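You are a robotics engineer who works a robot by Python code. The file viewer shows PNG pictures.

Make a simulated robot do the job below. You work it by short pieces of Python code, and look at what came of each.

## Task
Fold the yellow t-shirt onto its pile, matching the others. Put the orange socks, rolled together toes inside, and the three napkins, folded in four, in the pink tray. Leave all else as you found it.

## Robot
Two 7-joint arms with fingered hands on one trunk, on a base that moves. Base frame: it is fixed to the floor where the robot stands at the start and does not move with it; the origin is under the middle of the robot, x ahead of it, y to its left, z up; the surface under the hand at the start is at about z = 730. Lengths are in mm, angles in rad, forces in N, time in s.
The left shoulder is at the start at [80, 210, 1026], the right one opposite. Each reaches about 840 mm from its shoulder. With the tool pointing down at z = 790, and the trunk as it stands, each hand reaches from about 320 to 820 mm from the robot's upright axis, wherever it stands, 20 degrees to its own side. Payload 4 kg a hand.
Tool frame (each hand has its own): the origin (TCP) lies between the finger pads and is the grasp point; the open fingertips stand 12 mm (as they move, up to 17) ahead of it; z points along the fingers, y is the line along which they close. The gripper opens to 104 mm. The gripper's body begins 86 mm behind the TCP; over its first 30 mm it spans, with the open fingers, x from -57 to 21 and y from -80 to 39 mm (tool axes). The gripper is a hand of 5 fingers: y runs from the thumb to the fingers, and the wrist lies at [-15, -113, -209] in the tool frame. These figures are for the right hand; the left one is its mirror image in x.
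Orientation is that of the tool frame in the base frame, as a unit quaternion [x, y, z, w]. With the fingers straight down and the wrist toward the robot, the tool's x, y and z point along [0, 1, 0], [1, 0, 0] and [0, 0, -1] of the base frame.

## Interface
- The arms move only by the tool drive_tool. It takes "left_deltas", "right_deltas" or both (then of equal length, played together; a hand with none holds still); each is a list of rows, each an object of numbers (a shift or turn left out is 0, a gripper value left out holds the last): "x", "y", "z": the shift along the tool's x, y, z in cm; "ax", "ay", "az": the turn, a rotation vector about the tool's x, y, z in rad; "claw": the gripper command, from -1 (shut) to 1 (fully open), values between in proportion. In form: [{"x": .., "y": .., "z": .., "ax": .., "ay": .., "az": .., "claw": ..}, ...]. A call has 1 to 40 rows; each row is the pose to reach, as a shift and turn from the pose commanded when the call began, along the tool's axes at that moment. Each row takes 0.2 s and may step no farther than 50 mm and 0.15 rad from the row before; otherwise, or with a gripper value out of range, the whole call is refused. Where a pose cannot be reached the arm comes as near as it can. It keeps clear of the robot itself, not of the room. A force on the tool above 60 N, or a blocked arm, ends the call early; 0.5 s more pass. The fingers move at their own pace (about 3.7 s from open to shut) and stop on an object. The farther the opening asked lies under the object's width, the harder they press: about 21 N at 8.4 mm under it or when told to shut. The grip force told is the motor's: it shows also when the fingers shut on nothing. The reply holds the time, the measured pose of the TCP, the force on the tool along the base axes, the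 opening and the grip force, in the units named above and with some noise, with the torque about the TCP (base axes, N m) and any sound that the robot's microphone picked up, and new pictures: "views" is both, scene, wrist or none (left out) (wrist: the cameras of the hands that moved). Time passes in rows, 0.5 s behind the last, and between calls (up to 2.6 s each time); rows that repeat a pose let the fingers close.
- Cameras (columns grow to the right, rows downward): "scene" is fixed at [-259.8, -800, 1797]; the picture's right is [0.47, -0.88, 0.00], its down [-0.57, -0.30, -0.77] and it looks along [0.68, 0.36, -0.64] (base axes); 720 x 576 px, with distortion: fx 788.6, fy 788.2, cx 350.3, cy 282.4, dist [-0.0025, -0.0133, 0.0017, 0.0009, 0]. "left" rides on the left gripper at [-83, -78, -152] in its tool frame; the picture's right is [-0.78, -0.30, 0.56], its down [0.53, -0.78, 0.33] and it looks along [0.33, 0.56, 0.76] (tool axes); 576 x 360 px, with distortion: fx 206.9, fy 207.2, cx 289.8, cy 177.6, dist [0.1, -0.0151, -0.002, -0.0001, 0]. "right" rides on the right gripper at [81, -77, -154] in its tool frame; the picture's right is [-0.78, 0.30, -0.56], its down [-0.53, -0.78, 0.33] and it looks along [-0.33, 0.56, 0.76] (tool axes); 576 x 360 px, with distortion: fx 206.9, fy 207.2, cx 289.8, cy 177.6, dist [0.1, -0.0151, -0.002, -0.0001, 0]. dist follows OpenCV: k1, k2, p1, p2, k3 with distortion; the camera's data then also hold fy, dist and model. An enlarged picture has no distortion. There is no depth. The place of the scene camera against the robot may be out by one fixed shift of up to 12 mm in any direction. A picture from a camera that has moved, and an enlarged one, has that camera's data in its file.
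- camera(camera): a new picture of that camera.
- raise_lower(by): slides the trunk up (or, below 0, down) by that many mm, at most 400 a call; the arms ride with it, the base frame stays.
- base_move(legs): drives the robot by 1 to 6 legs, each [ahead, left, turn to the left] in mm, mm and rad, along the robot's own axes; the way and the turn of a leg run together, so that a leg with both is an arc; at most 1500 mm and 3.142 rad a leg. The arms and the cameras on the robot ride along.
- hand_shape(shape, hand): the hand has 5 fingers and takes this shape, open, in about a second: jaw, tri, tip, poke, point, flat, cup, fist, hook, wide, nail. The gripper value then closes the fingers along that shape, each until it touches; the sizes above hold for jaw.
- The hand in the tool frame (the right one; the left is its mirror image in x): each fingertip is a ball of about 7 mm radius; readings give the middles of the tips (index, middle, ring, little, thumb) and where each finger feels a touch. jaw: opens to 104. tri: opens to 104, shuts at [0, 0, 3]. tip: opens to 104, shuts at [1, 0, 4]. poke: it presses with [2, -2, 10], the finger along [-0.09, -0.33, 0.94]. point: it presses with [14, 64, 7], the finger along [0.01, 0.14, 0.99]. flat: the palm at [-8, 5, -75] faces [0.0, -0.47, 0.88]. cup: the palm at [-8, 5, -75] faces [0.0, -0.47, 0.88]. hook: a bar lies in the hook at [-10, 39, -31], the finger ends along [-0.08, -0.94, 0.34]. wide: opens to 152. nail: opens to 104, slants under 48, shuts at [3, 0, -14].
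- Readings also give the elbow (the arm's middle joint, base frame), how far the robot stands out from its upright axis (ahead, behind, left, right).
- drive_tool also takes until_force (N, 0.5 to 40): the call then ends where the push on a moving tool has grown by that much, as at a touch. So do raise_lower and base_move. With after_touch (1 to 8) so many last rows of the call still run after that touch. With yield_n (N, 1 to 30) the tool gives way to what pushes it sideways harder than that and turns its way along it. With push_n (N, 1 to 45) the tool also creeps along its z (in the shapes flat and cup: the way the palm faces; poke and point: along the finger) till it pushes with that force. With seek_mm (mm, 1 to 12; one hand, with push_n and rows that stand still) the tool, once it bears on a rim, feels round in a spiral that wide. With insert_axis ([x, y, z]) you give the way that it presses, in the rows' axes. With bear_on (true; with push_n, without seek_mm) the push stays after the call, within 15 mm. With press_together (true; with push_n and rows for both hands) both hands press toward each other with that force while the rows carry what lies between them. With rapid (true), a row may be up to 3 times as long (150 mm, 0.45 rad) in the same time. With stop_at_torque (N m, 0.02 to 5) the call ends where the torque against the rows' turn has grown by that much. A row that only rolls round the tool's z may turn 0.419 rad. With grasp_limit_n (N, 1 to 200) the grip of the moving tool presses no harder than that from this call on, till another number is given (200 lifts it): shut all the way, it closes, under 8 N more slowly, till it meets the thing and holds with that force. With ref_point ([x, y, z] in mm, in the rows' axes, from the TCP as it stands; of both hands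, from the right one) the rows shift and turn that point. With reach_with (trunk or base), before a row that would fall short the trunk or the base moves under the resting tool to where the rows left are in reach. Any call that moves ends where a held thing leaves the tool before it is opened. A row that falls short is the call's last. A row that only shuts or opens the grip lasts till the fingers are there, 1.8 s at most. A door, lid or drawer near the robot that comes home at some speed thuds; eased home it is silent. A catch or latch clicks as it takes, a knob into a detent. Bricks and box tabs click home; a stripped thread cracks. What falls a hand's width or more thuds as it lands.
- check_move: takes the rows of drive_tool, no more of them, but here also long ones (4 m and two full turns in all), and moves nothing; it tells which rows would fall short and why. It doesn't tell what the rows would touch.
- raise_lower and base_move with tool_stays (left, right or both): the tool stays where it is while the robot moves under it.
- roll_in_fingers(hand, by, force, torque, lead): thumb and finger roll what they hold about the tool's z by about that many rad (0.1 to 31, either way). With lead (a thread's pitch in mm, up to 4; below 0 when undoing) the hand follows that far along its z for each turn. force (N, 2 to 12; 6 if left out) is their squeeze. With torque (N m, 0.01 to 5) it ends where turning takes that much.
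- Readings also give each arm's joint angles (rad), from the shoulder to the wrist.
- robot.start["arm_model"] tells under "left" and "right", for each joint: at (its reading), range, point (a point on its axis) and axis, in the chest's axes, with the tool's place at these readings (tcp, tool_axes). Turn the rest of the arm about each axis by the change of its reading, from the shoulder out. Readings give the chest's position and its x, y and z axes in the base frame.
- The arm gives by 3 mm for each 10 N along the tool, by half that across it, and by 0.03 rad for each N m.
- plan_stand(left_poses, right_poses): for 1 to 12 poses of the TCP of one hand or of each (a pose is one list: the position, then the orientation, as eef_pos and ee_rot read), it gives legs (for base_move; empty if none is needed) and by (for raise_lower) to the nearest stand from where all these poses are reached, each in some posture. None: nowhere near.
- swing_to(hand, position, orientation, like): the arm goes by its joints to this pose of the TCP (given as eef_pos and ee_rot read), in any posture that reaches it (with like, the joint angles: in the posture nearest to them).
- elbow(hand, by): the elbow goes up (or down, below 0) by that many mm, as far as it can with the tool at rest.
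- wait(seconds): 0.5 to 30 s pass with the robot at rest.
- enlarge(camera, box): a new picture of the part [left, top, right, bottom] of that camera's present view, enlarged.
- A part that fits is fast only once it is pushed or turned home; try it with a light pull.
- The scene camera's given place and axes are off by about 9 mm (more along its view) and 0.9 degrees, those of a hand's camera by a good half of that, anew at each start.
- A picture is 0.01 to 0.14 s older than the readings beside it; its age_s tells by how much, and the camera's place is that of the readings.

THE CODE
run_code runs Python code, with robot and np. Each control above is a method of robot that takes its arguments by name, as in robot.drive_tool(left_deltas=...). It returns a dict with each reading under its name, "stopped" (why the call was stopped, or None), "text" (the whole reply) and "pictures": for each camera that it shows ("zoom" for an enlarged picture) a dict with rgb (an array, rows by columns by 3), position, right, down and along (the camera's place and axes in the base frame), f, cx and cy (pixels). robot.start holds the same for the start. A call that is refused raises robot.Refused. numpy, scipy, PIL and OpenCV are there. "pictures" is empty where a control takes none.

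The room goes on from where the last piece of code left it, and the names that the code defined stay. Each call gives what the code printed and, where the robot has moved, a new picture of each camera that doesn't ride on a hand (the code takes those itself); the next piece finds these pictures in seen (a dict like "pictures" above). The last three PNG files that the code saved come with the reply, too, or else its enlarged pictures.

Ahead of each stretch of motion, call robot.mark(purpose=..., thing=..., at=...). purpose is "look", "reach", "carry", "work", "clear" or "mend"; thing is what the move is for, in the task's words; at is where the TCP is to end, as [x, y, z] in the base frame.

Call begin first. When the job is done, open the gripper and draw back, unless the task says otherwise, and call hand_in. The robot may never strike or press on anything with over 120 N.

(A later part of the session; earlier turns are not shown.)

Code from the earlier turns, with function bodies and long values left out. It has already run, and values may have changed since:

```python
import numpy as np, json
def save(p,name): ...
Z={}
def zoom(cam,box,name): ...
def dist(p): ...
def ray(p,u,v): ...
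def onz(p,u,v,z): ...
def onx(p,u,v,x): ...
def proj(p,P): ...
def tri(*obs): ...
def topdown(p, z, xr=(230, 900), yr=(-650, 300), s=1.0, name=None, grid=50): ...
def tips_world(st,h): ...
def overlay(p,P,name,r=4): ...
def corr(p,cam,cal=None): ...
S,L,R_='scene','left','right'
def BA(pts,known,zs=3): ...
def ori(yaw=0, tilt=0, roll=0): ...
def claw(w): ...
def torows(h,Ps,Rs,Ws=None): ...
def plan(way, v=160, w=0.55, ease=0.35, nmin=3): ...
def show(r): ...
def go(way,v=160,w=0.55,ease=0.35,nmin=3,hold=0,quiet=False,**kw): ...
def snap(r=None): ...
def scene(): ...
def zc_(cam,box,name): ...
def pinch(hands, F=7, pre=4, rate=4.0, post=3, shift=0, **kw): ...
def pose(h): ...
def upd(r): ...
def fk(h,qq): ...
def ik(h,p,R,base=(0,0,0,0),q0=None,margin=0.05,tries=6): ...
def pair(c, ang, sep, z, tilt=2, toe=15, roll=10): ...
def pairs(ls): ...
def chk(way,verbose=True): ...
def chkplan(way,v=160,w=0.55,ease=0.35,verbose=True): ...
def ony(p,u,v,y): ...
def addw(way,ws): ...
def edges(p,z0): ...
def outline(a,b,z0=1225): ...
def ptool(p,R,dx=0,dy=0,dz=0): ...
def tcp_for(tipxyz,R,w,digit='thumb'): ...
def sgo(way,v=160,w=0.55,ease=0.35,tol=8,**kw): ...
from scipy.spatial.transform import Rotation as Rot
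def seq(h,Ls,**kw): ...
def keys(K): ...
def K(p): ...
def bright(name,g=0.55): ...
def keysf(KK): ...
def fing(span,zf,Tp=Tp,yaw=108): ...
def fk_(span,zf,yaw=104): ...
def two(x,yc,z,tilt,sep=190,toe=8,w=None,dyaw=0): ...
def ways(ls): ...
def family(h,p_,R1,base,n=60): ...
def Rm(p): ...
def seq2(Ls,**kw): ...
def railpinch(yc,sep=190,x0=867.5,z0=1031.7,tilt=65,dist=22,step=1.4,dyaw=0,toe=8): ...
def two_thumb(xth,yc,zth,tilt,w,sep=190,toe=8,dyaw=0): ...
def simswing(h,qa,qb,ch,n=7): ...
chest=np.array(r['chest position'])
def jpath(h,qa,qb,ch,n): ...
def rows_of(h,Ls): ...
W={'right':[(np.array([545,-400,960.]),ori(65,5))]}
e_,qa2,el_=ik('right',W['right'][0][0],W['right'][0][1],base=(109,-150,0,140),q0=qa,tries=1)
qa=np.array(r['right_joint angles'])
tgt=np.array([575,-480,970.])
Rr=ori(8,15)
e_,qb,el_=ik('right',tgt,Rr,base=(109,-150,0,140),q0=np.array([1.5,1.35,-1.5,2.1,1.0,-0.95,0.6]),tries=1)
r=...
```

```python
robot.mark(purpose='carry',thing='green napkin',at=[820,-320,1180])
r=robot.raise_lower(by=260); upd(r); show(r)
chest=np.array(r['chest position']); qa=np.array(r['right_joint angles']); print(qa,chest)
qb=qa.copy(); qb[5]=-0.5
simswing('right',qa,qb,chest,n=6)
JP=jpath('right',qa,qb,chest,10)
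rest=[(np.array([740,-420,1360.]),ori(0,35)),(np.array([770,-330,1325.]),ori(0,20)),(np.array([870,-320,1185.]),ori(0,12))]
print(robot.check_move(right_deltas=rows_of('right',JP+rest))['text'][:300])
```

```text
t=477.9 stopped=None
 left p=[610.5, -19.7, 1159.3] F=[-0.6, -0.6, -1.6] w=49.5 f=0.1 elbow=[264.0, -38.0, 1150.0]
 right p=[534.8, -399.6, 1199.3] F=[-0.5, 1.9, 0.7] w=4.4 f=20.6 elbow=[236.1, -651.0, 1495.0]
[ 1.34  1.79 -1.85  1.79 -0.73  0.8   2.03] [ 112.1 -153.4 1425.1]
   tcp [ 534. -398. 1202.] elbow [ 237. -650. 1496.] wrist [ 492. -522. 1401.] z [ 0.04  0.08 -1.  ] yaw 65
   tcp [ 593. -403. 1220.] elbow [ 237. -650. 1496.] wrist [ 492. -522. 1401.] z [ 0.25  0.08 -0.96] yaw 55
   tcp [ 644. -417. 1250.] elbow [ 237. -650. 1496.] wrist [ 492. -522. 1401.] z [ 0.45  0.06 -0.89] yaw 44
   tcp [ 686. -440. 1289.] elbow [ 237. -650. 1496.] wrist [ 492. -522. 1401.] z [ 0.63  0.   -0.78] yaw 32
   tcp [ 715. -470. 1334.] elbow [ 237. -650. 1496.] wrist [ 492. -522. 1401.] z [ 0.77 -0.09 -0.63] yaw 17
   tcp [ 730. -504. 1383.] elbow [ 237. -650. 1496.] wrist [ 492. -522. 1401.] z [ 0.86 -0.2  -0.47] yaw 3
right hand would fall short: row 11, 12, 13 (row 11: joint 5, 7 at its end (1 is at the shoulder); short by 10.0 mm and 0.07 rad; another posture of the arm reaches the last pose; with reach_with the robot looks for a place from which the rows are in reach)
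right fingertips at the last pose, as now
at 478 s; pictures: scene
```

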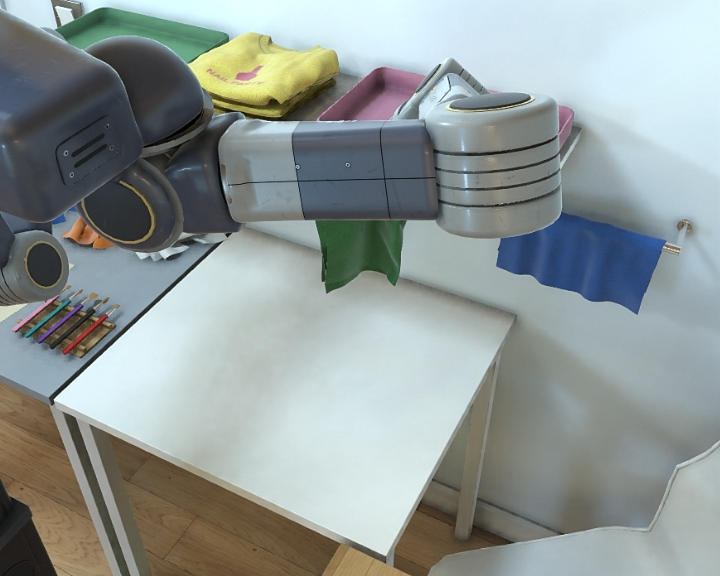

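```python
c_=robot.check_move(right_deltas=rows_of('right',JP)); print(c_.keys()); print(c_['text'])
tgt=np.array([770,-340,1335.]); Rr=ori(0,22)
for q0_ in ([0.8,1.4,-1.5,1.5,0.6,-1.0,0.9],[0.9,1.7,-1.8,1.5,0.3,-0.8,1.4]):
    e_,qb,el_=ik('right',tgt,Rr,base=(109,-150,0,400),q0=np.array(q0_),tries=1); print(tgt,e_,qb,el_)
    simswing('right',qa,qb,chest)
```

```text
dict_keys(['stopped', 'text', 'every row is in reach', 'right fingertips at the last pose, as now bent (base frame)', 'pictures'])
every row is in reach
right fingertips at the last pose, as now bent (base frame): [[739.0, -498.0, 1386.0], [739.0, -513.0, 1392.0], [733.0, -530.0, 1397.0], [724.0, -539.0, 1410.0], [729.0, -507.0, 1378.0]]
[ 770. -340. 1335.] 0.0 [ 0.74  1.55 -1.33  1.54  0.79 -1.09  0.89] [ 395. -575. 1414.]
   tcp [ 534. -398. 1202.] elbow [ 237. -650. 1496.] wrist [ 492. -522. 1401.] z [ 0.04  0.08 -1.  ] yaw 65
   tcp [ 629. -338. 1275.] elbow [ 267. -646. 1483.] wrist [ 518. -495. 1416.] z [ 0.37  0.28 -0.89] yaw 58
   tcp [ 705. -315. 1352.] elbow [ 296. -639. 1470.] wrist [ 539. -467. 1431.] z [ 0.61  0.34 -0.72] yaw 43
   tcp [ 760. -323. 1405.] elbow [ 324. -629. 1456.] wrist [ 556. -438. 1446.] z [ 0.75  0.27 -0.61] yaw 28
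   tcp [ 794. -343. 1415.] elbow [ 351. -615. 1443.] wrist [ 569. -410. 1461.] z [ 0.76  0.14 -0.63] yaw 14
   tcp [ 800. -352. 1386.] elbow [ 376. -598. 1429.] wrist [ 580. -382. 1475.] z [ 0.64  0.04 -0.77] yaw 4
   tcp [ 772. -340. 1335.] elbow [ 399. -578. 1416.] wrist [ 589. -356. 1487.] z [ 0.37  0.   -0.93] yaw 0
[ 770. -340. 1335.] 0.0 [ 0.77  1.82 -1.61  1.54  0.95 -0.88  1.1 ] [ 382. -575. 1500.]
   tcp [ 534. -398. 1202.] elbow [ 237. -650. 1496.] wrist [ 492. -522. 1401.] z [ 0.04  0.08 -1.  ] yaw 65
   tcp [ 616. -347. 1261.] elbow [ 264. -644. 1497.] wrist [ 515. -500. 1414.] z [ 0.29  0.26 -0.92] yaw 58
   tcp [ 687. -325. 1322.] elbow [ 291. -635. 1498.] wrist [ 536. -476. 1428.] z [ 0.5   0.32 -0.81] yaw 45
   tcp [ 743. -325. 1366.] elbow [ 316. -624. 1499.] wrist [ 554. -449. 1442.] z [ 0.63  0.28 -0.72] yaw 32
   tcp [ 779. -338. 1381.] elbow [ 341. -611. 1500.] wrist [ 568. -420. 1457.] z [ 0.66  0.18 -0.73] yaw 18
   tcp [ 791. -347. 1368.] elbow [ 364. -595. 1500.] wrist [ 580. -389. 1472.] z [ 0.58  0.07 -0.81] yaw 7
   tcp [ 772. -342. 1336.] elbow [ 385. -578. 1501.] wrist [ 589. -357. 1487.] z [ 0.38 -0.   -0.93] yaw 0
at 479 s; pictures: scene
```

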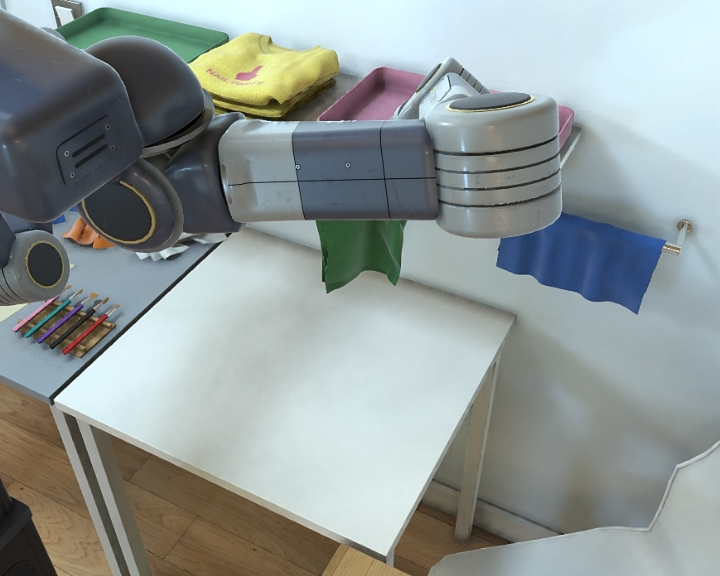

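```python
tgt=np.array([755,-345,1350.]); Rr=ori(0,22)
e_,qb,el_=ik('right',tgt,Rr,base=(109,-150,0,400),q0=np.array([0.8,1.4,-1.5,1.5,0.6,-1.0,0.9]),tries=1); print(qb)
try:
    r=robot.swing_to(hand='right',position=[float(v) for v in tgt],orientation=[float(v) for v in Rr.as_quat()],like=[float(v) for v in qb]); upd(r); show(r)
    print(r['right_joint angles'])
except robot.Refused as ex: print(ex)
snap()
```

```text
[ 0.78  1.57 -1.3   1.59  0.82 -1.13  0.88]
it found no way there; nothing moved
at 479 s; pictures: scene, l.png, r.png
```

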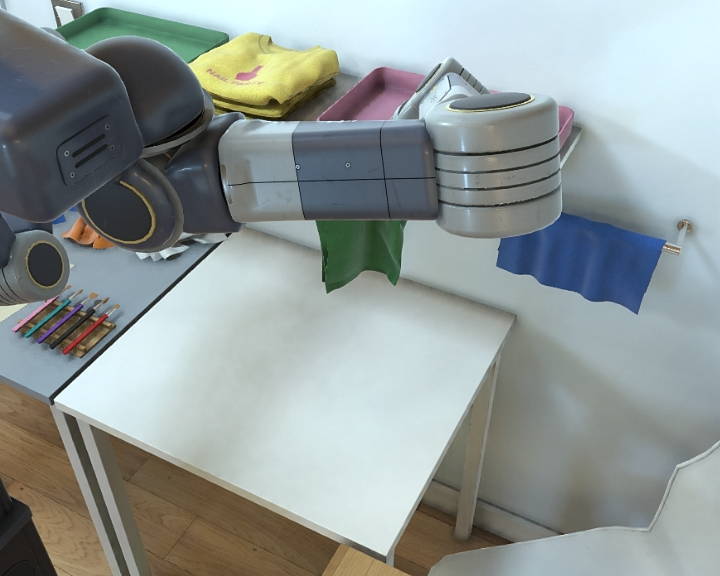

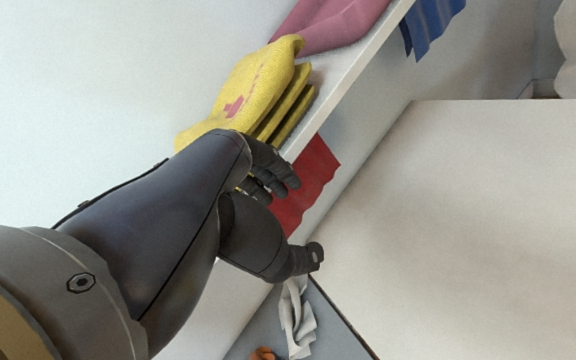

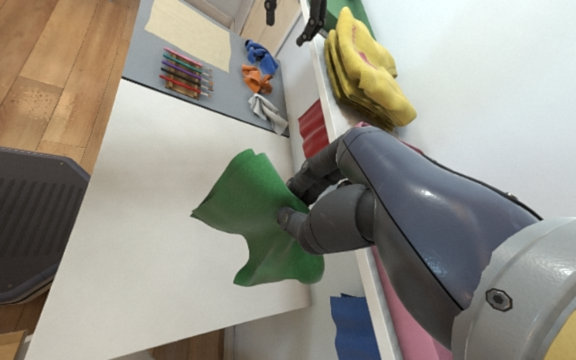

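```python
rest=[(np.array([770,-320,1290.]),ori(0,18)),(np.array([870,-320,1185.]),ori(0,12))]
good=[]
for q0_ in ([0.8,1.2,-1.1,1.5,0.6,-1.2,0.6],[0.8,1.4,-1.5,1.5,0.6,-1.0,0.9],[0.9,1.7,-1.8,1.5,0.3,-0.8,1.4],[0.9,2.0,-2.0,1.5,0.9,-0.7,1.4]):
    e_,qb,el_=ik('right',tgt,Rr,base=(109,-150,0,400),q0=np.array(q0_),tries=1)
    for n_ in (14,20,30):
        JP=jpath('right',qa,qb,chest,n_)
        t_=robot.check_move(right_deltas=rows_of('right',JP+rest))['text'].split('\n')[0]
        print(qb,el_,n_,t_[:130])
```

```text
[ 0.68  1.33 -1.03  1.59  0.64 -1.3   0.68] [ 402. -553. 1345.] 14 right hand would fall short: row 11, 12, 13, 14, 15, 16 (row 11: joint 5, 7 at its end (1 is at the shoulder); short by 20.0 mm an
[ 0.68  1.33 -1.03  1.59  0.64 -1.3   0.68] [ 402. -553. 1345.] 20 right hand would fall short: row 15, 16, 17, 18, 19, 20, 21, 22 (row 15: joint 5, 7 at its end (1 is at the shoulder); short by 12
[ 0.68  1.33 -1.03  1.59  0.64 -1.3   0.68] [ 402. -553. 1345.] 30 right hand would fall short: row 22, 23, 24, 25, 26, 27, 28, 29, 30, 31, 32 (row 22: joint 5, 7 at its end (1 is at the shoulder);
[ 0.78  1.57 -1.3   1.59  0.82 -1.13  0.88] [ 387. -583. 1420.] 14 right hand would fall short: row 11, 12, 13, 14, 15, 16 (row 11: joint 5, 7 at its end (1 is at the shoulder); short by 5.0 mm and
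[ 0.78  1.57 -1.3   1.59  0.82 -1.13  0.88] [ 387. -583. 1420.] 20 right hand would fall short: row 16, 17, 18, 19, 20, 21, 22 (row 16: joint 5, 7 at its end (1 is at the shoulder); short by 9.0 mm
[ 0.78  1.57 -1.3   1.59  0.82 -1.13  0.88] [ 387. -583. 1420.] 30 right hand would fall short: row 24, 25, 26, 27, 28, 29, 30, 31, 32 (row 24: joint 5, 7 at its end (1 is at the shoulder); short b
[ 0.82  1.85 -1.57  1.59  0.99 -0.9   1.09] [ 369. -582. 1508.] 14 right hand would fall short: row 12, 13, 14, 15, 16 (row 12: joint 5, 7 at its end (1 is at the shoulder); short by 7.0 mm and 0.0
[ 0.82  1.85 -1.57  1.59  0.99 -0.9   1.09] [ 369. -582. 1508.] 20 right hand would fall short: row 17, 18, 19, 20, 21, 22 (row 17: joint 5, 7 at its end (1 is at the shoulder); short by 6.0 mm and
[ 0.82  1.85 -1.57  1.59  0.99 -0.9   1.09] [ 369. -582. 1508.] 30 right hand would fall short: row 25, 26, 27, 28, 29, 30, 31, 32 (row 25: joint 5, 7 at its end (1 is at the shoulder); short by 3.
[ 0.78  2.11 -1.85  1.59  1.12 -0.67  1.27] [ 354. -550. 1585.] 14 right hand would fall short: row 13, 14, 15, 16 (row 13: joint 5, 7 at its end (1 is at the shoulder); short by 5.0 mm and 0.122 r
[ 0.78  2.11 -1.85  1.59  1.12 -0.67  1.27] [ 354. -550. 1585.] 20 right hand would fall short: row 18, 19, 20, 21, 22 (row 18: joint 5, 7 at its end (1 is at the shoulder); short by 3.0 mm and 0.0
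[ 0.78  2.11 -1.85  1.59  1.12 -0.67  1.27] [ 354. -550. 1585.] 30 right hand would fall short: row 27, 28, 29, 30, 31, 32 (row 27: joint 5, 7 at its end (1 is at the shoulder); short by 3.0 mm and
at 479 s; pictures: scene
```

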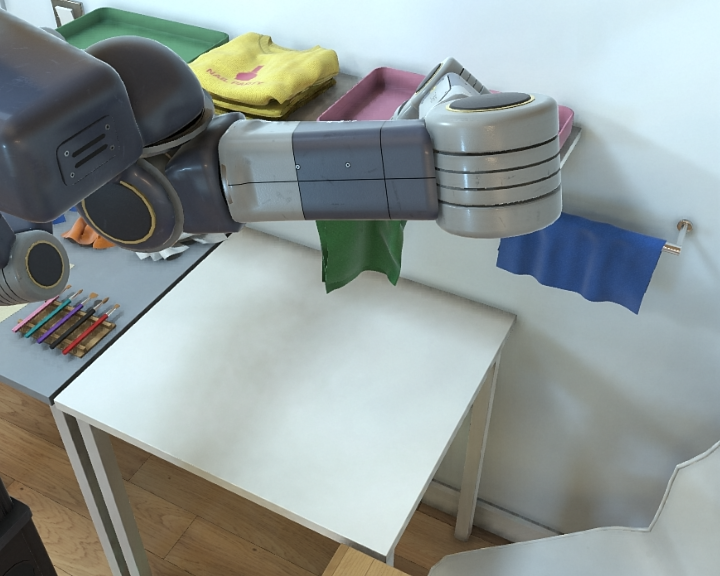

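```python
e_,qb,el_=ik('right',tgt,Rr,base=(109,-150,0,400),q0=np.array([0.9,1.7,-1.8,1.5,0.3,-0.8,1.4]),tries=1)
JP=jpath('right',qa,qb,chest,16)
for l_ in JP[:11]: print(l_[0])
robot.mark(purpose='carry',thing='green napkin',at=[820,-320,1180])
r=seq('right',[(l_[0],l_[1],None) for l_ in JP[:11]])
print(r['right_joint angles'], qa+(qb-qa)*11/16)
```

```text
[ 566.09 -377.4  1221.53]
[ 596.2  -359.05 1245.68]
[ 624.85 -344.81 1270.71]
[ 651.83 -334.73 1295.57]
[ 676.91 -328.64 1319.19]
[ 699.87 -326.2  1340.62]
[ 720.5  -326.85 1358.99]
[ 738.56 -329.92 1373.62]
[ 753.8  -334.61 1384.05]
[ 765.97 -340.1  1390.02]
[ 774.77 -345.53 1391.54]
t=482.9 stopped=None
 left p=[610.8, -19.3, 1159.9] F=[0.7, -0.9, -2.8] w=49.5 f=0.0 elbow=[263.0, -38.0, 1150.0]
 right p=[774.8, -345.3, 1393.6] F=[0.0, -1.3, 0.3] w=4.4 f=21.0 elbow=[391.0, -453.0, 1221.0]
[0.394, 0.888, -0.323, 1.663, -2.581, 1.082, 3.009] [ 0.98  1.83 -1.66  1.65  0.45 -0.37  1.38]
at 483 s; pictures: scene
```

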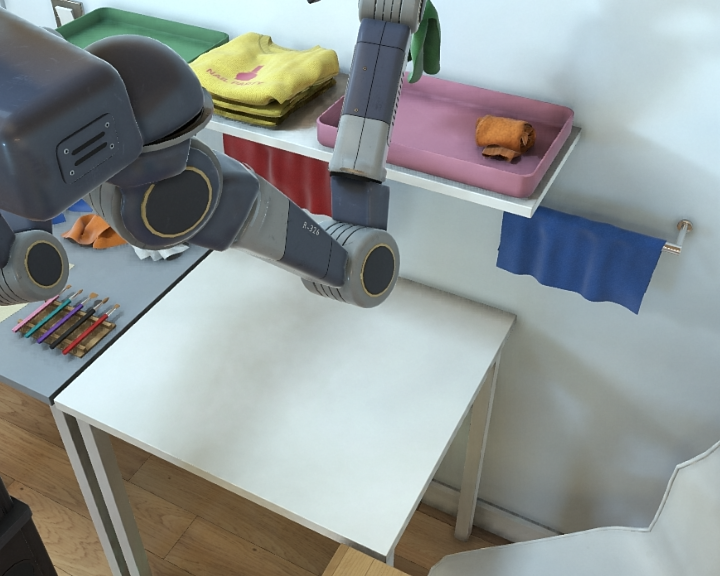

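```python
robot.mark(purpose='carry',thing='green napkin',at=[800,-262,1182])
r=robot.base_move(legs=[[60,0,0]],tool_stays='left'); upd(r); show(r); print(r['robot x, y, heading'])
W={'right':[(np.array([812,-365,1350.]),ori(55,25)),(np.array([800,-375,1315.]),ori(90,10))]}
print(chk(W), chk({'right':W['right']+[(np.array([800,-380,1280.]),ori(90,10)),(np.array([800,-262,1182.]),ori(90,8))]}))
r=sgo(W,v=120,w=0.6)
print(r['right_joint angles'])
snap()
zc_(S,[340,0,520,144],'z1.png')
```

```text
t=485.3 stopped=None
 left p=[611.4, -19.4, 1160.1] F=[0.7, -0.4, -1.0] w=49.5 f=0.1 elbow=[263.0, 9.0, 1129.0]
 right p=[834.6, -345.0, 1393.0] F=[-0.3, -2.6, -0.1] w=4.4 f=20.3 elbow=[450.0, -452.0, 1221.0]
[168.9, -153.0, 0.002]
OK
OK
True True
t=488.6 stopped=None
 left p=[610.7, -19.5, 1160.4] F=[0.6, -1.5, -0.9] w=49.5 f=0.1 elbow=[263.0, 10.0, 1129.0]
 right p=[799.9, -375.2, 1315.6] F=[-2.1, 1.4, -0.1] w=4.4 f=21.2 elbow=[529.0, -470.0, 1412.0]
[0.339, 1.587, -0.473, 0.264, -1.798, 1.895, 1.614]
at 489 s; pictures: scene, l.png, r.png, z1.png
```

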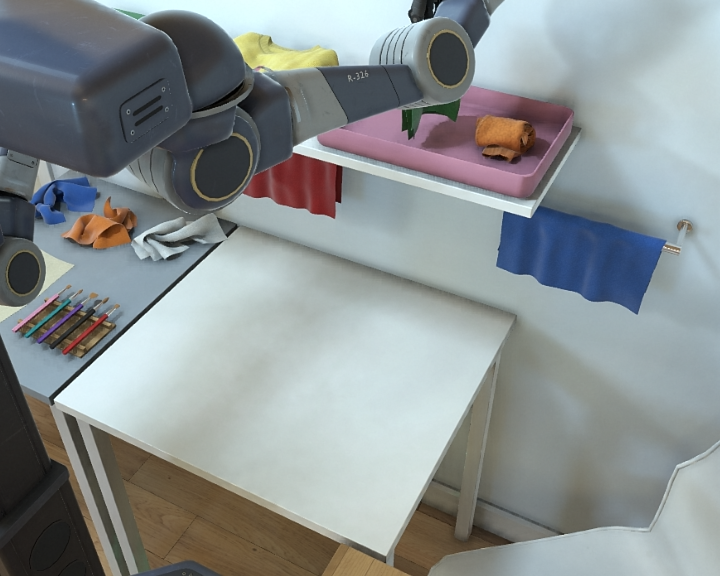

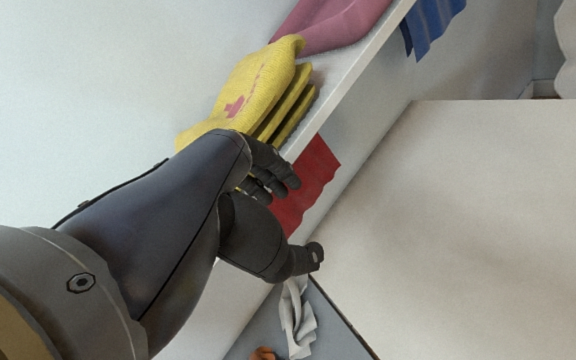

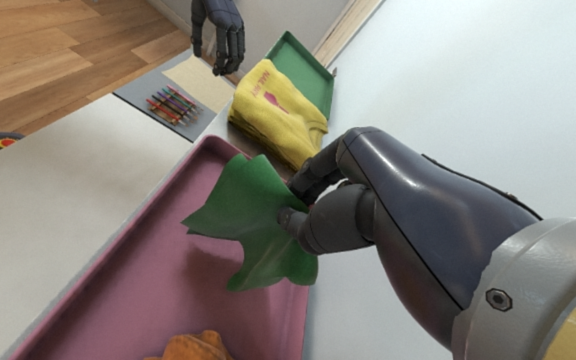

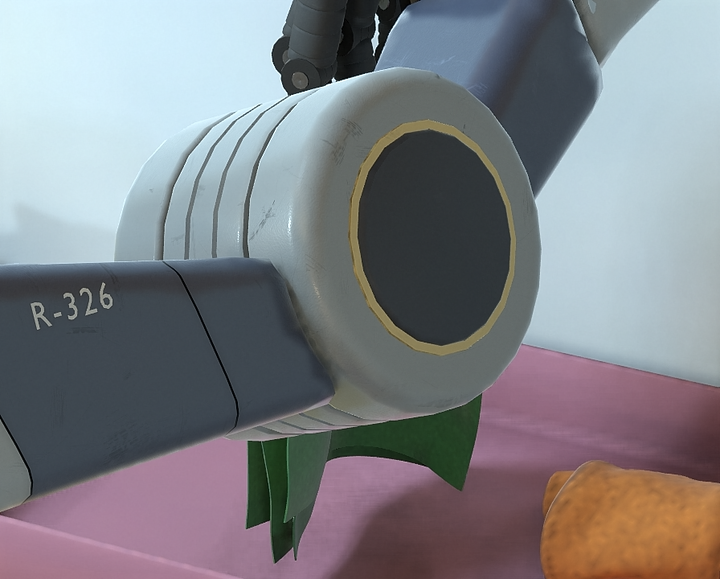

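```python
zc_(R_,[160,130,352,310],'z3.png')
zc_(R_,[150,110,278,190],'z2.png')
print(tri((Z['z1.png'],462,490),(Z['right'],228,289)))
for u1 in ((275,561),(295,560),(247,527),(288,520)):
  for u2 in ((183,223),(188,231)):
    print(u1,u2,tri((Z['z1.png'],)+u1,(Z['right'],)+u2))
```

```text
(array([ 815.8, -416.9, 1190.1]), [0.8, 0.8])
(275, 561) (183, 223) (array([ 736.2, -371.8, 1188. ]), [2.1, 2.1])
(275, 561) (188, 231) (array([ 745.8, -371.3, 1181.1]), [1.5, 1.5])
(295, 560) (183, 223) (array([ 736.4, -376.7, 1191.3]), [5.4, 5.4])
(295, 560) (188, 231) (array([ 745.9, -376.2, 1184.4]), [1.8, 1.8])
(247, 527) (183, 223) (array([ 734.4, -368. , 1198.4]), [5.6, 5.6])
(247, 527) (188, 231) (array([ 743.4, -367.7, 1192.4]), [9.1, 9.1])
(288, 520) (183, 223) (array([ 734.8, -378.2, 1207. ]), [0.7, 0.7])
(288, 520) (188, 231) (array([ 743.7, -377.9, 1200.9]), [2.7, 2.7])
at 489 s; pictures: z3.png, z2.png
```

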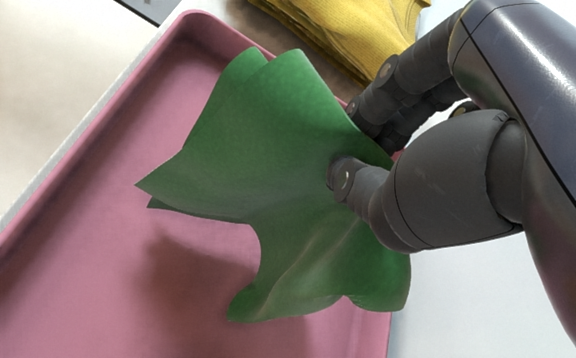

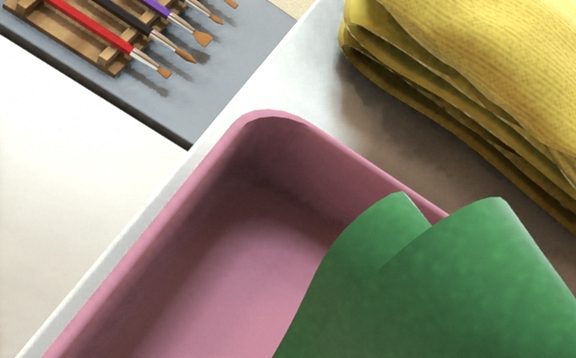

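```python
robot.mark(purpose='carry',thing='green napkin',at=[797,-300,1179])
W={'right':[(np.array([795,-410,1306.]),ori(90,4)),(np.array([795,-408,1288.]),ori(90,3)),(np.array([796,-368,1245.]),ori(90,2)),(np.array([797,-328,1203.]),ori(90,1)),(np.array([797,-300,1180.]),ori(90,0))]}
r=sgo(W,v=90,w=0.5)
print(r['right_joint angles'])
snap()
zc_(S,[320,40,520,200],'z1.png')
topdown(Z['right'],1165,xr=(700,940),yr=(-520,-210),s=2.4,name='b.png',grid=20)
```

```text
t=492.5 stopped=None
 left p=[610.4, -19.5, 1160.4] F=[0.8, -2.0, 0.1] w=49.5 f=0.1 elbow=[263.0, 10.0, 1129.0]
 right p=[796.9, -300.2, 1180.7] F=[-0.7, -1.3, 1.7] w=4.4 f=21.1 elbow=[518.0, -442.0, 1318.0]
[0.251, 1.26, -0.574, 0.59, -1.937, 1.681, 1.73]
at 492 s; pictures: scene, r.png, z1.png, b.png
```

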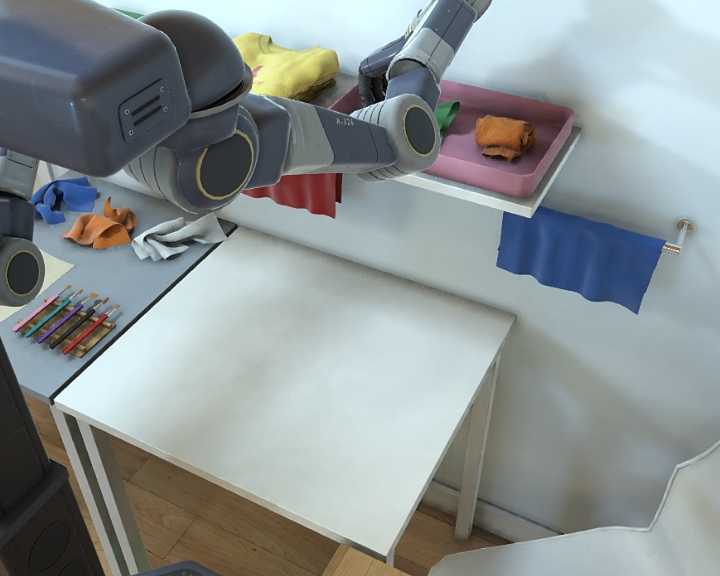

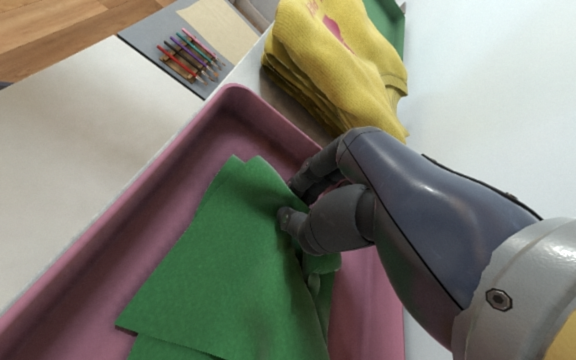

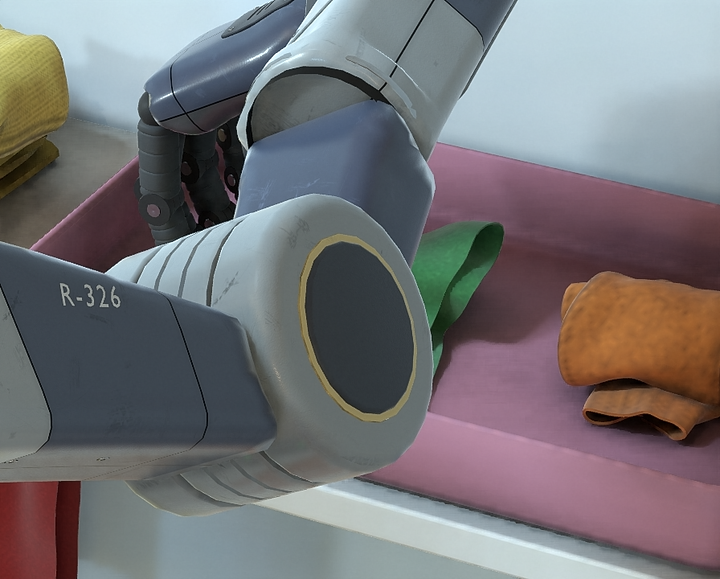

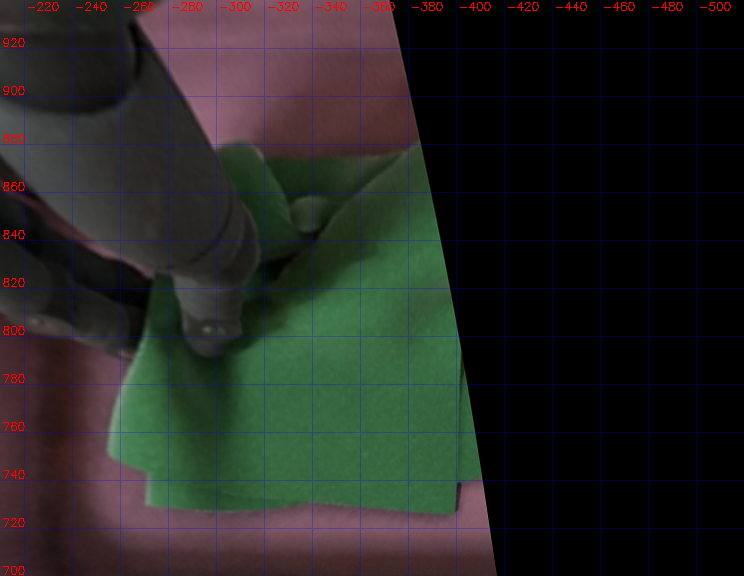

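```python
print(pose('right'))
snap()
```

```text
(array([ 796.9, -300.2, 1180.7]), Rotation.from_matrix(array([[-1.  , -0.  ,  0.01],
                            [-0.  ,  1.  ,  0.  ],
                            [-0.01,  0.  , -1.  ]])))
at 492 s; pictures: l.png, r.png
```

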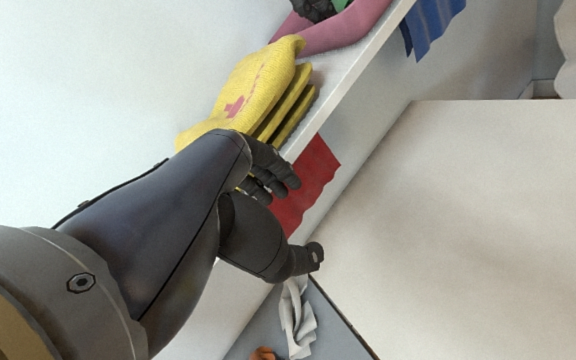

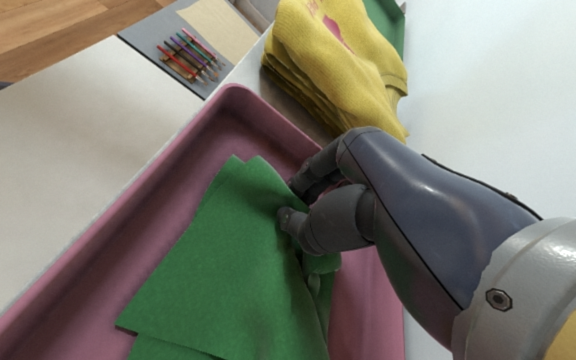

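```python
s=scene()
print(proj(Z['scene'] if 'scene' in Z else s,[797,-300,1170]))
```

```text
[[382.11 121.97]]
at 492 s; pictures: none, as the robot has not moved
```

```python
zc_(S,[330,80,450,176],'z1.png')
zc_(R_,[200,130,400,330],'z2.png')
```

```text
at 492 s; pictures: z1.png, z2.png
```

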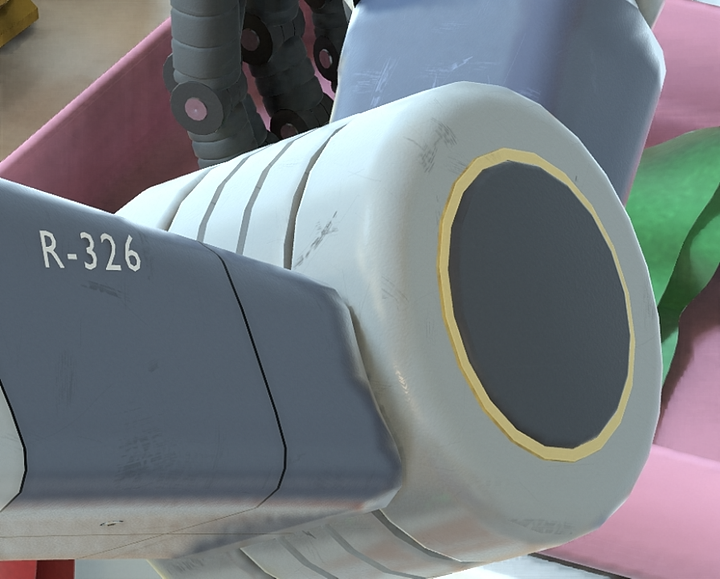

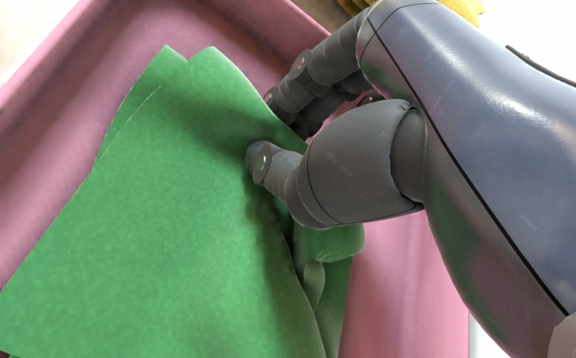

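```python
robot.mark(purpose="clear",thing="green napkin",at=[797,-275,1240])
KK=[(0,(797,-309.5,1178.2),90,0,4),(3,(797,-308,1178),90,0,16),(4,(797,-291,1181),90,0,16),(3,(797,-284,1196),90,0,17),(3,(797,-286,1222),90,0,24),(2,(795,-295,1245),90,0,32)]
Ls=keys(KK)
print(np.round([l[0] for l in Ls],0))
r=seq('right',Ls)
snap(); zc_(R_,[130,100,430,360],'z2.png')
```

```text
[[ 797. -298. 1181.]
 [ 797. -295. 1181.]
 [ 797. -292. 1180.]
 [ 797. -288. 1181.]
 [ 797. -284. 1182.]
 [ 797. -280. 1183.]
 [ 797. -276. 1184.]
 [ 797. -273. 1188.]
 [ 797. -270. 1194.]
 [ 797. -268. 1198.]
 [ 797. -268. 1207.]
 [ 797. -267. 1216.]
 [ 797. -266. 1224.]
 [ 796. -269. 1236.]
 [ 795. -272. 1248.]]
t=496.3 stopped=None
 left p=[610.8, -19.2, 1160.4] F=[1.0, -1.5, -0.1] w=49.5 f=0.0 elbow=[263.0, 10.0, 1129.0]
 right p=[795.0, -271.7, 1246.1] F=[-2.6, -0.1, -0.8] w=31.9 f=0.1 elbow=[531.0, -432.0, 1348.0]
at 496 s; pictures: scene, l.png, r.png, z2.png
```

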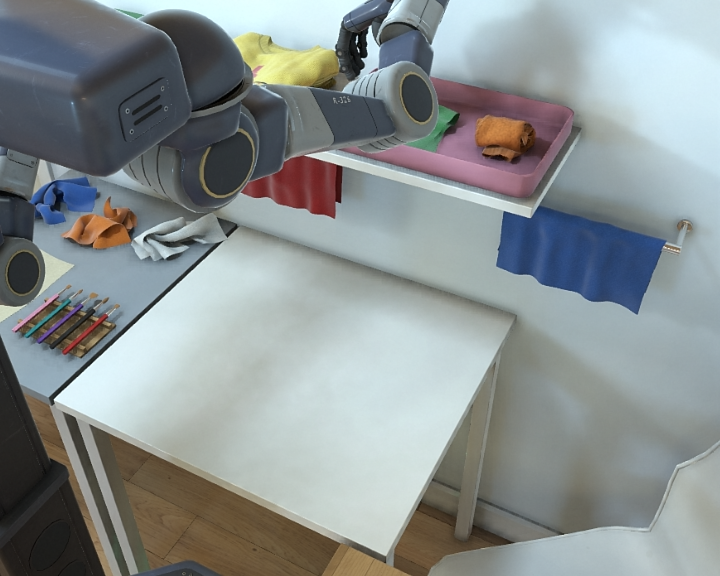

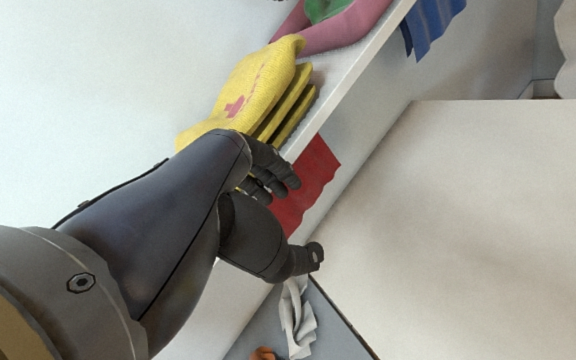

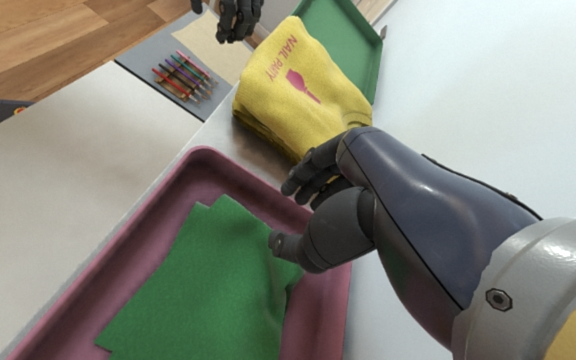

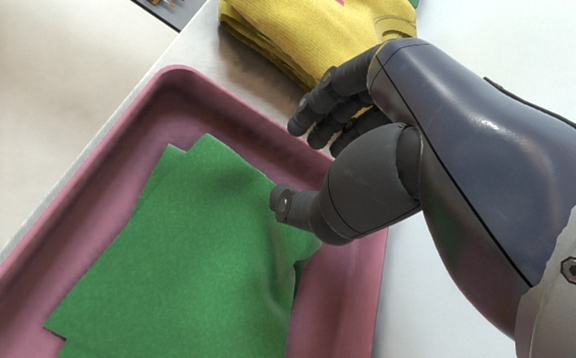

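```python
topdown(Z['right'],1166,(690,950),(-470,-210),2.5,'td.png',50)
zc_(R_,[200,190,370,360],'z2.png'); bright('z2.png',1.6)
zc_(L,[270,0,400,80],'z1.png')
```

```text
at 496 s; pictures: td.png, z2.png, z1.png
```

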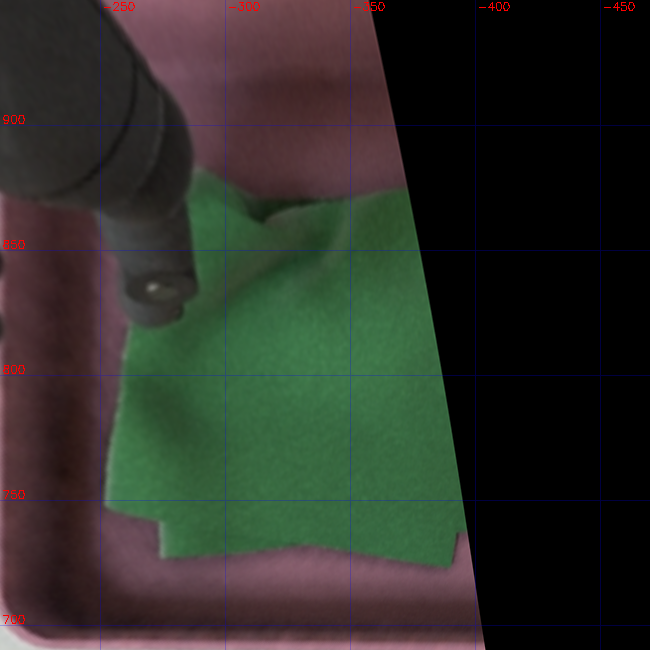

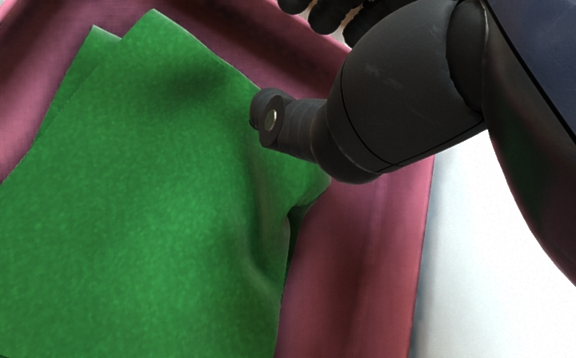

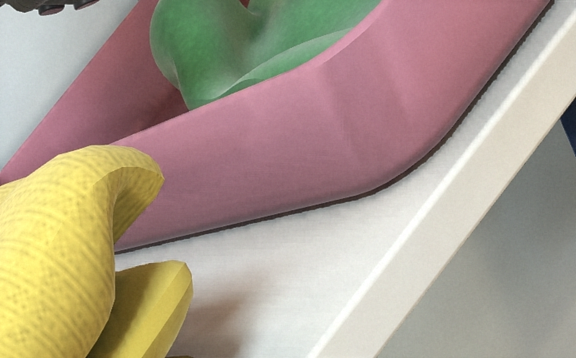

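```python
zc_(L,[280,0,380,60],'z1.png'); bright('z1.png',1.3)
print(Z['left']['position'], Z['right']['position'])
for (u,v) in [(330,185),(290,215),(155,10),(95,27),(245,265)]:
    print((u,v),[np.round(onz(Z['z2.png'],u,v,z),0) for z in (1166,1180,1195,1205)])
for P in [(880,-285,1166),(875,-295,1180),(872,-300,1195),(747,-252,1166),(755,-270,1180),(727,-275,1166)]:
    print(P,proj(Z['z1.png'],P))
```

```text
[ 478.69  -28.51 1288.51] [ 715.42 -350.06 1397.29]
(330, 185) [array([ 884., -292., 1166.]), array([ 874., -295., 1180.]), array([ 863., -299., 1195.]), array([ 855., -302., 1205.])]
(290, 215) [array([ 863., -315., 1166.]), array([ 854., -317., 1180.]), array([ 845., -319., 1195.]), array([ 838., -321., 1205.])]
(155, 10) [array([ 750., -252., 1166.]), array([ 748., -258., 1180.]), array([ 745., -265., 1195.]), array([ 744., -269., 1205.])]
(95, 27) [array([ 729., -275., 1166.]), array([ 728., -280., 1180.]), array([ 727., -284., 1195.]), array([ 727., -288., 1205.])]
(245, 265) [array([ 846., -343., 1166.]), array([ 838., -343., 1180.]), array([ 830., -344., 1195.]), array([ 824., -344., 1205.])]
(880, -285, 1166) [[139.7 216.5]]
(875, -295, 1180) [[141.91 150.96]]
(872, -300, 1195) [[129.28  92.12]]
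(747, -252, 1166) [[363.45 206.8 ]]
(755, -270, 1180) [[356.64 106.27]]
(727, -275, 1166) [[482.09 114.62]]
at 496 s; pictures: z1.png
```

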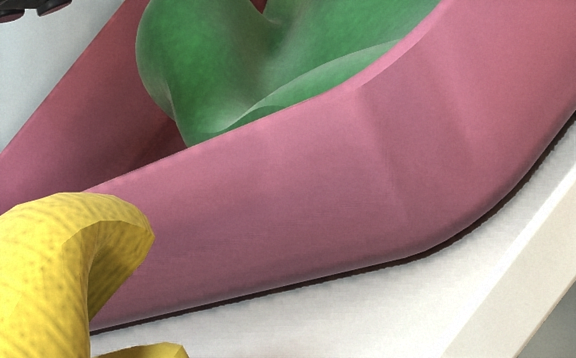

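```python
zc_(L,[280,0,380,60],'z1.png')
p=Z['z1.png']
for (u,v) in [(152,5),(137,50),(170,95),(190,145),(265,15),(215,135),(260,108),(330,70),(395,42)]:
    print((u,v),[np.round(onx(p,u,v,x),0) for x in (750,800,830,860,875)])
zc_(S,[400,80,480,160],'z3.png')
```

```text
(152, 5) [array([ 750., -231., 1232.]), array([ 800., -269., 1221.]), array([ 830., -291., 1215.]), array([ 860., -313., 1208.]), array([ 875., -325., 1205.])]
(137, 50) [array([ 750., -223., 1228.]), array([ 800., -258., 1217.]), array([ 830., -280., 1210.]), array([ 860., -301., 1204.]), array([ 875., -312., 1200.])]
(170, 95) [array([ 750., -224., 1217.]), array([ 800., -260., 1204.]), array([ 830., -282., 1196.]), array([ 860., -303., 1188.]), array([ 875., -314., 1184.])]
(190, 145) [array([ 750., -222., 1207.]), array([ 800., -258., 1192.]), array([ 830., -279., 1183.]), array([ 860., -300., 1174.]), array([ 875., -311., 1169.])]
(265, 15) [array([ 750., -255., 1212.]), array([ 800., -296., 1198.]), array([ 830., -321., 1189.]), array([ 860., -347., 1181.]), array([ 875., -359., 1177.])]
(215, 135) [array([ 750., -229., 1204.]), array([ 800., -266., 1188.]), array([ 830., -288., 1179.]), array([ 860., -310., 1170.]), array([ 875., -321., 1165.])]
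(260, 108) [array([ 750., -242., 1200.]), array([ 800., -282., 1183.]), array([ 830., -305., 1174.]), array([ 860., -329., 1164.]), array([ 875., -341., 1159.])]
(330, 70) [array([ 750., -264., 1193.]), array([ 800., -307., 1175.]), array([ 830., -333., 1164.]), array([ 860., -359., 1154.]), array([ 875., -372., 1148.])]
(395, 42) [array([ 750., -283., 1184.]), array([ 800., -330., 1165.]), array([ 830., -358., 1154.]), array([ 860., -386., 1142.]), array([ 875., -401., 1136.])]
at 496 s; pictures: z1.png, z3.png
```

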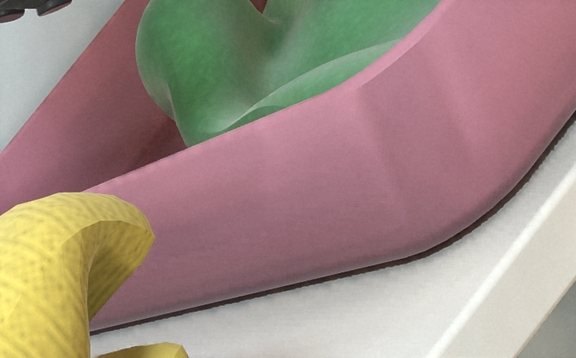

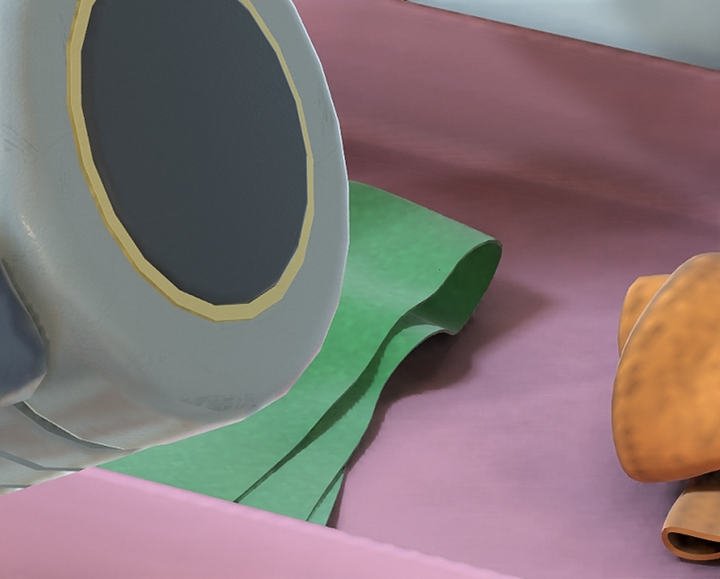

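```python
p=Z['z3.png']
for (u,v) in [(500,243),(455,333),(350,182)]:
    print((u,v),[np.round(ony(p,u,v,y),0) for y in (-410,-400,-390,-350)], np.round(onz(p,u,v,1164),0))
way={'right':[([830,-345,1235],ori(90,0,10),8),([843,-358,1192],ori(90,0,12),8),([845,-330,1186],ori(90,0,12),8),([848,-278,1184],ori(90,0,12),8),([840,-275,1240],ori(90,0,10),8)]}
chk(way)
```

```text
(500, 243) [array([ 853., -410., 1185.]), array([ 882., -400., 1169.]), array([ 911., -390., 1154.]), array([1027., -350., 1090.])] [ 892. -397. 1164.]
(455, 333) [array([ 829., -410., 1175.]), array([ 857., -400., 1159.]), array([ 885., -390., 1142.]), array([ 998., -350., 1077.])] [ 848. -403. 1164.]
(350, 182) [array([ 757., -410., 1244.]), array([ 783., -400., 1230.]), array([ 809., -390., 1215.]), array([ 915., -350., 1158.])] [ 904. -354. 1164.]
OK
at 496 s; pictures: scene
```

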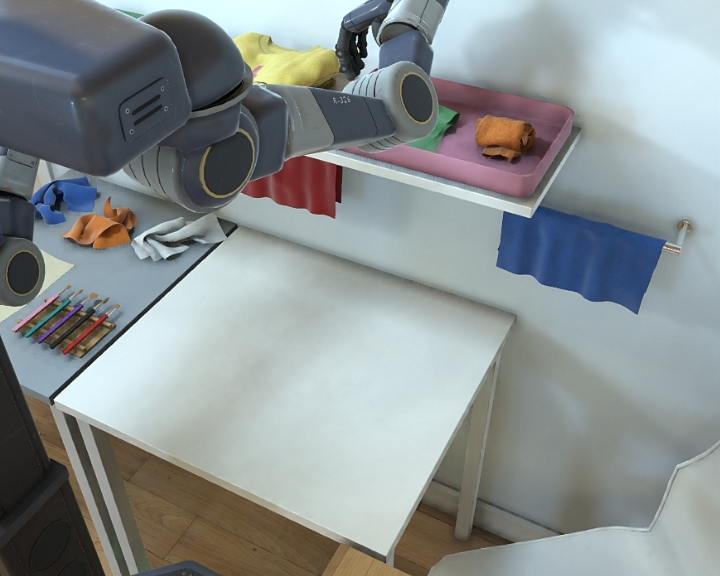

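```python
robot.mark(purpose="work",thing="green napkin",at=[848,-278,1184])
way={'right':[([825,-340,1235],ori(90,0,8),14),([842,-362,1196],ori(90,0,10),12),([845,-345,1185],ori(90,0,10),12)]}
r=sgo(way,v=140)
way={'right':[([848,-282,1183],ori(90,0,10),12),([846,-272,1200],ori(90,0,10),12),([815,-285,1255],ori(90,0,6),20)]}
r=sgo(way,v=70)
snap(); zc_(R_,[130,150,400,360],'z2.png'); zc_(L,[280,0,380,60],'z1.png'); topdown(Z['right'],1168,(690,950),(-470,-210),2.5,'td.png',50)
```

```text
t=498.4 stopped=None
 left p=[610.6, -19.2, 1160.4] F=[0.7, -2.2, -1.0] w=49.5 f=0.1 elbow=[263.0, 10.0, 1129.0]
 right p=[845.3, -345.7, 1184.7] F=[1.1, -0.9, 0.7] w=11.9 f=1.7 elbow=[523.0, -453.0, 1343.0]
t=500.2 stopped=stopped in row 7 (right hand): the held thing left the tool; the commanded pose is now the measured one
 left p=[610.7, -19.2, 1160.4] F=[0.7, -2.4, -0.7] w=49.5 f=0.1 elbow=[263.0, 10.0, 1129.0]
 right p=[848.0, -278.7, 1185.2] F=[0.2, 0.3, 0.0] w=14.1 f=0.1 elbow=[529.0, -423.0, 1335.0]
  ! right off by 77.5 mm 0.070 rad
Traceback (most recent call last):
  File "code220", line 5, in <module>
    r=sgo(way,v=70)
  File "code90", line 9, in sgo
    if r['stopped']: raise RuntimeError(r['stopped'])
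                     ^^^^^^^^^^^^^^^^^^^^^^^^^^^^^^^^
RuntimeError: stopped in row 7 (right hand): the held thing left the tool; the commanded pose is now the measured one
at 500 s; pictures: scene
```

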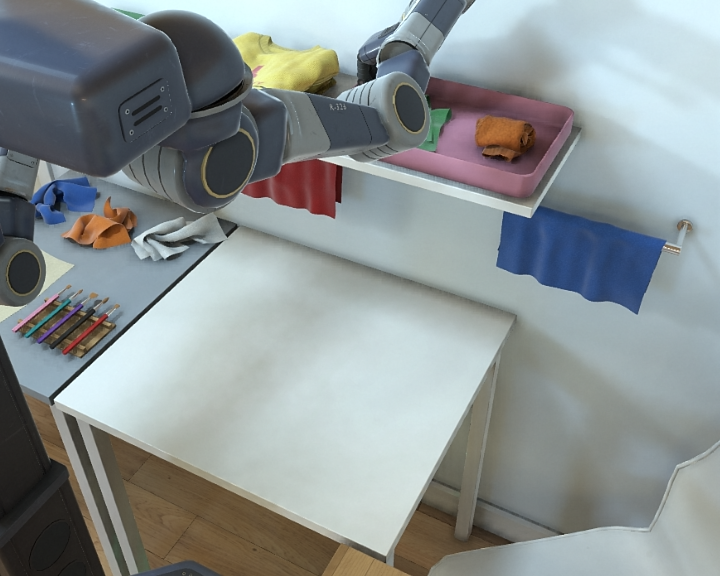

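```python
snap(); zc_(R_,[130,130,400,360],'z2.png'); zc_(L,[280,0,380,60],'z1.png')
```

```text
at 500 s; pictures: r.png, z2.png, z1.png
```

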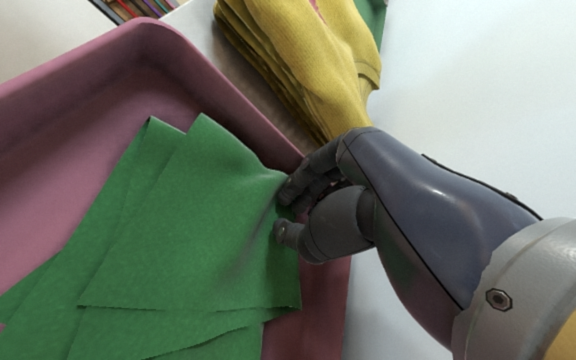

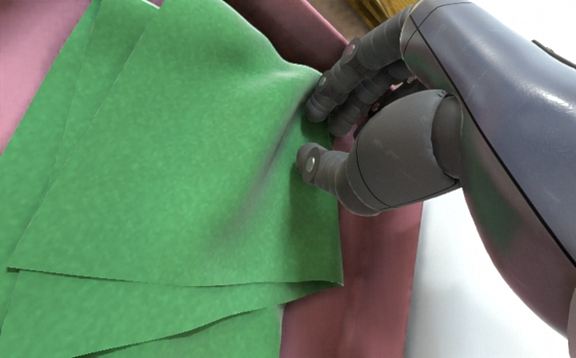

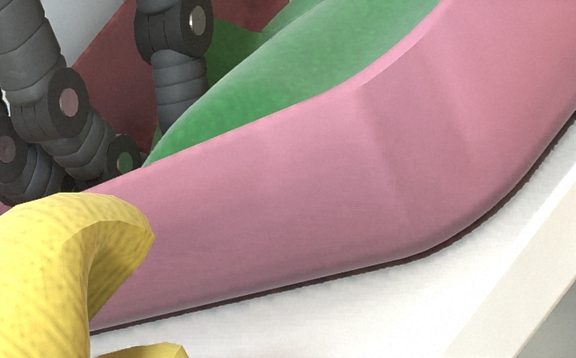

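```python
topdown(Z['right'],1170,(690,950),(-470,-210),2.5,'td.png',50)
zc_(S,[400,80,480,160],'z3.png')
p=Z['right']
for n,(u,v) in dict(top_near=(78,305),top_far=(301,309),fold_near1=(201,113),fold_near2=(151,116),l2=(68,358),l2far=(263,322),bot=(0,322)).items():
    print(n,[np.round(onz(p,u,v,z),0) for z in (1164,1170,1180)])
```

```text
top_near [array([ 761., -372., 1164.]), array([ 760., -372., 1170.]), array([ 759., -371., 1180.])]
top_far [array([ 911., -339., 1164.]), array([ 904., -339., 1170.]), array([ 894., -341., 1180.])]
fold_near1 [array([ 745., -240., 1164.]), array([ 745., -244., 1170.]), array([ 745., -252., 1180.])]
fold_near2 [array([ 724., -269., 1164.]), array([ 725., -272., 1170.]), array([ 726., -278., 1180.])]
l2 [array([ 771., -390., 1164.]), array([ 770., -389., 1170.]), array([ 768., -387., 1180.])]
l2far [array([ 872., -357., 1164.]), array([ 867., -357., 1170.]), array([ 859., -357., 1180.])]
bot [array([ 742., -382., 1164.]), array([ 742., -381., 1170.]), array([ 742., -380., 1180.])]
at 500 s; pictures: td.png, z3.png
```

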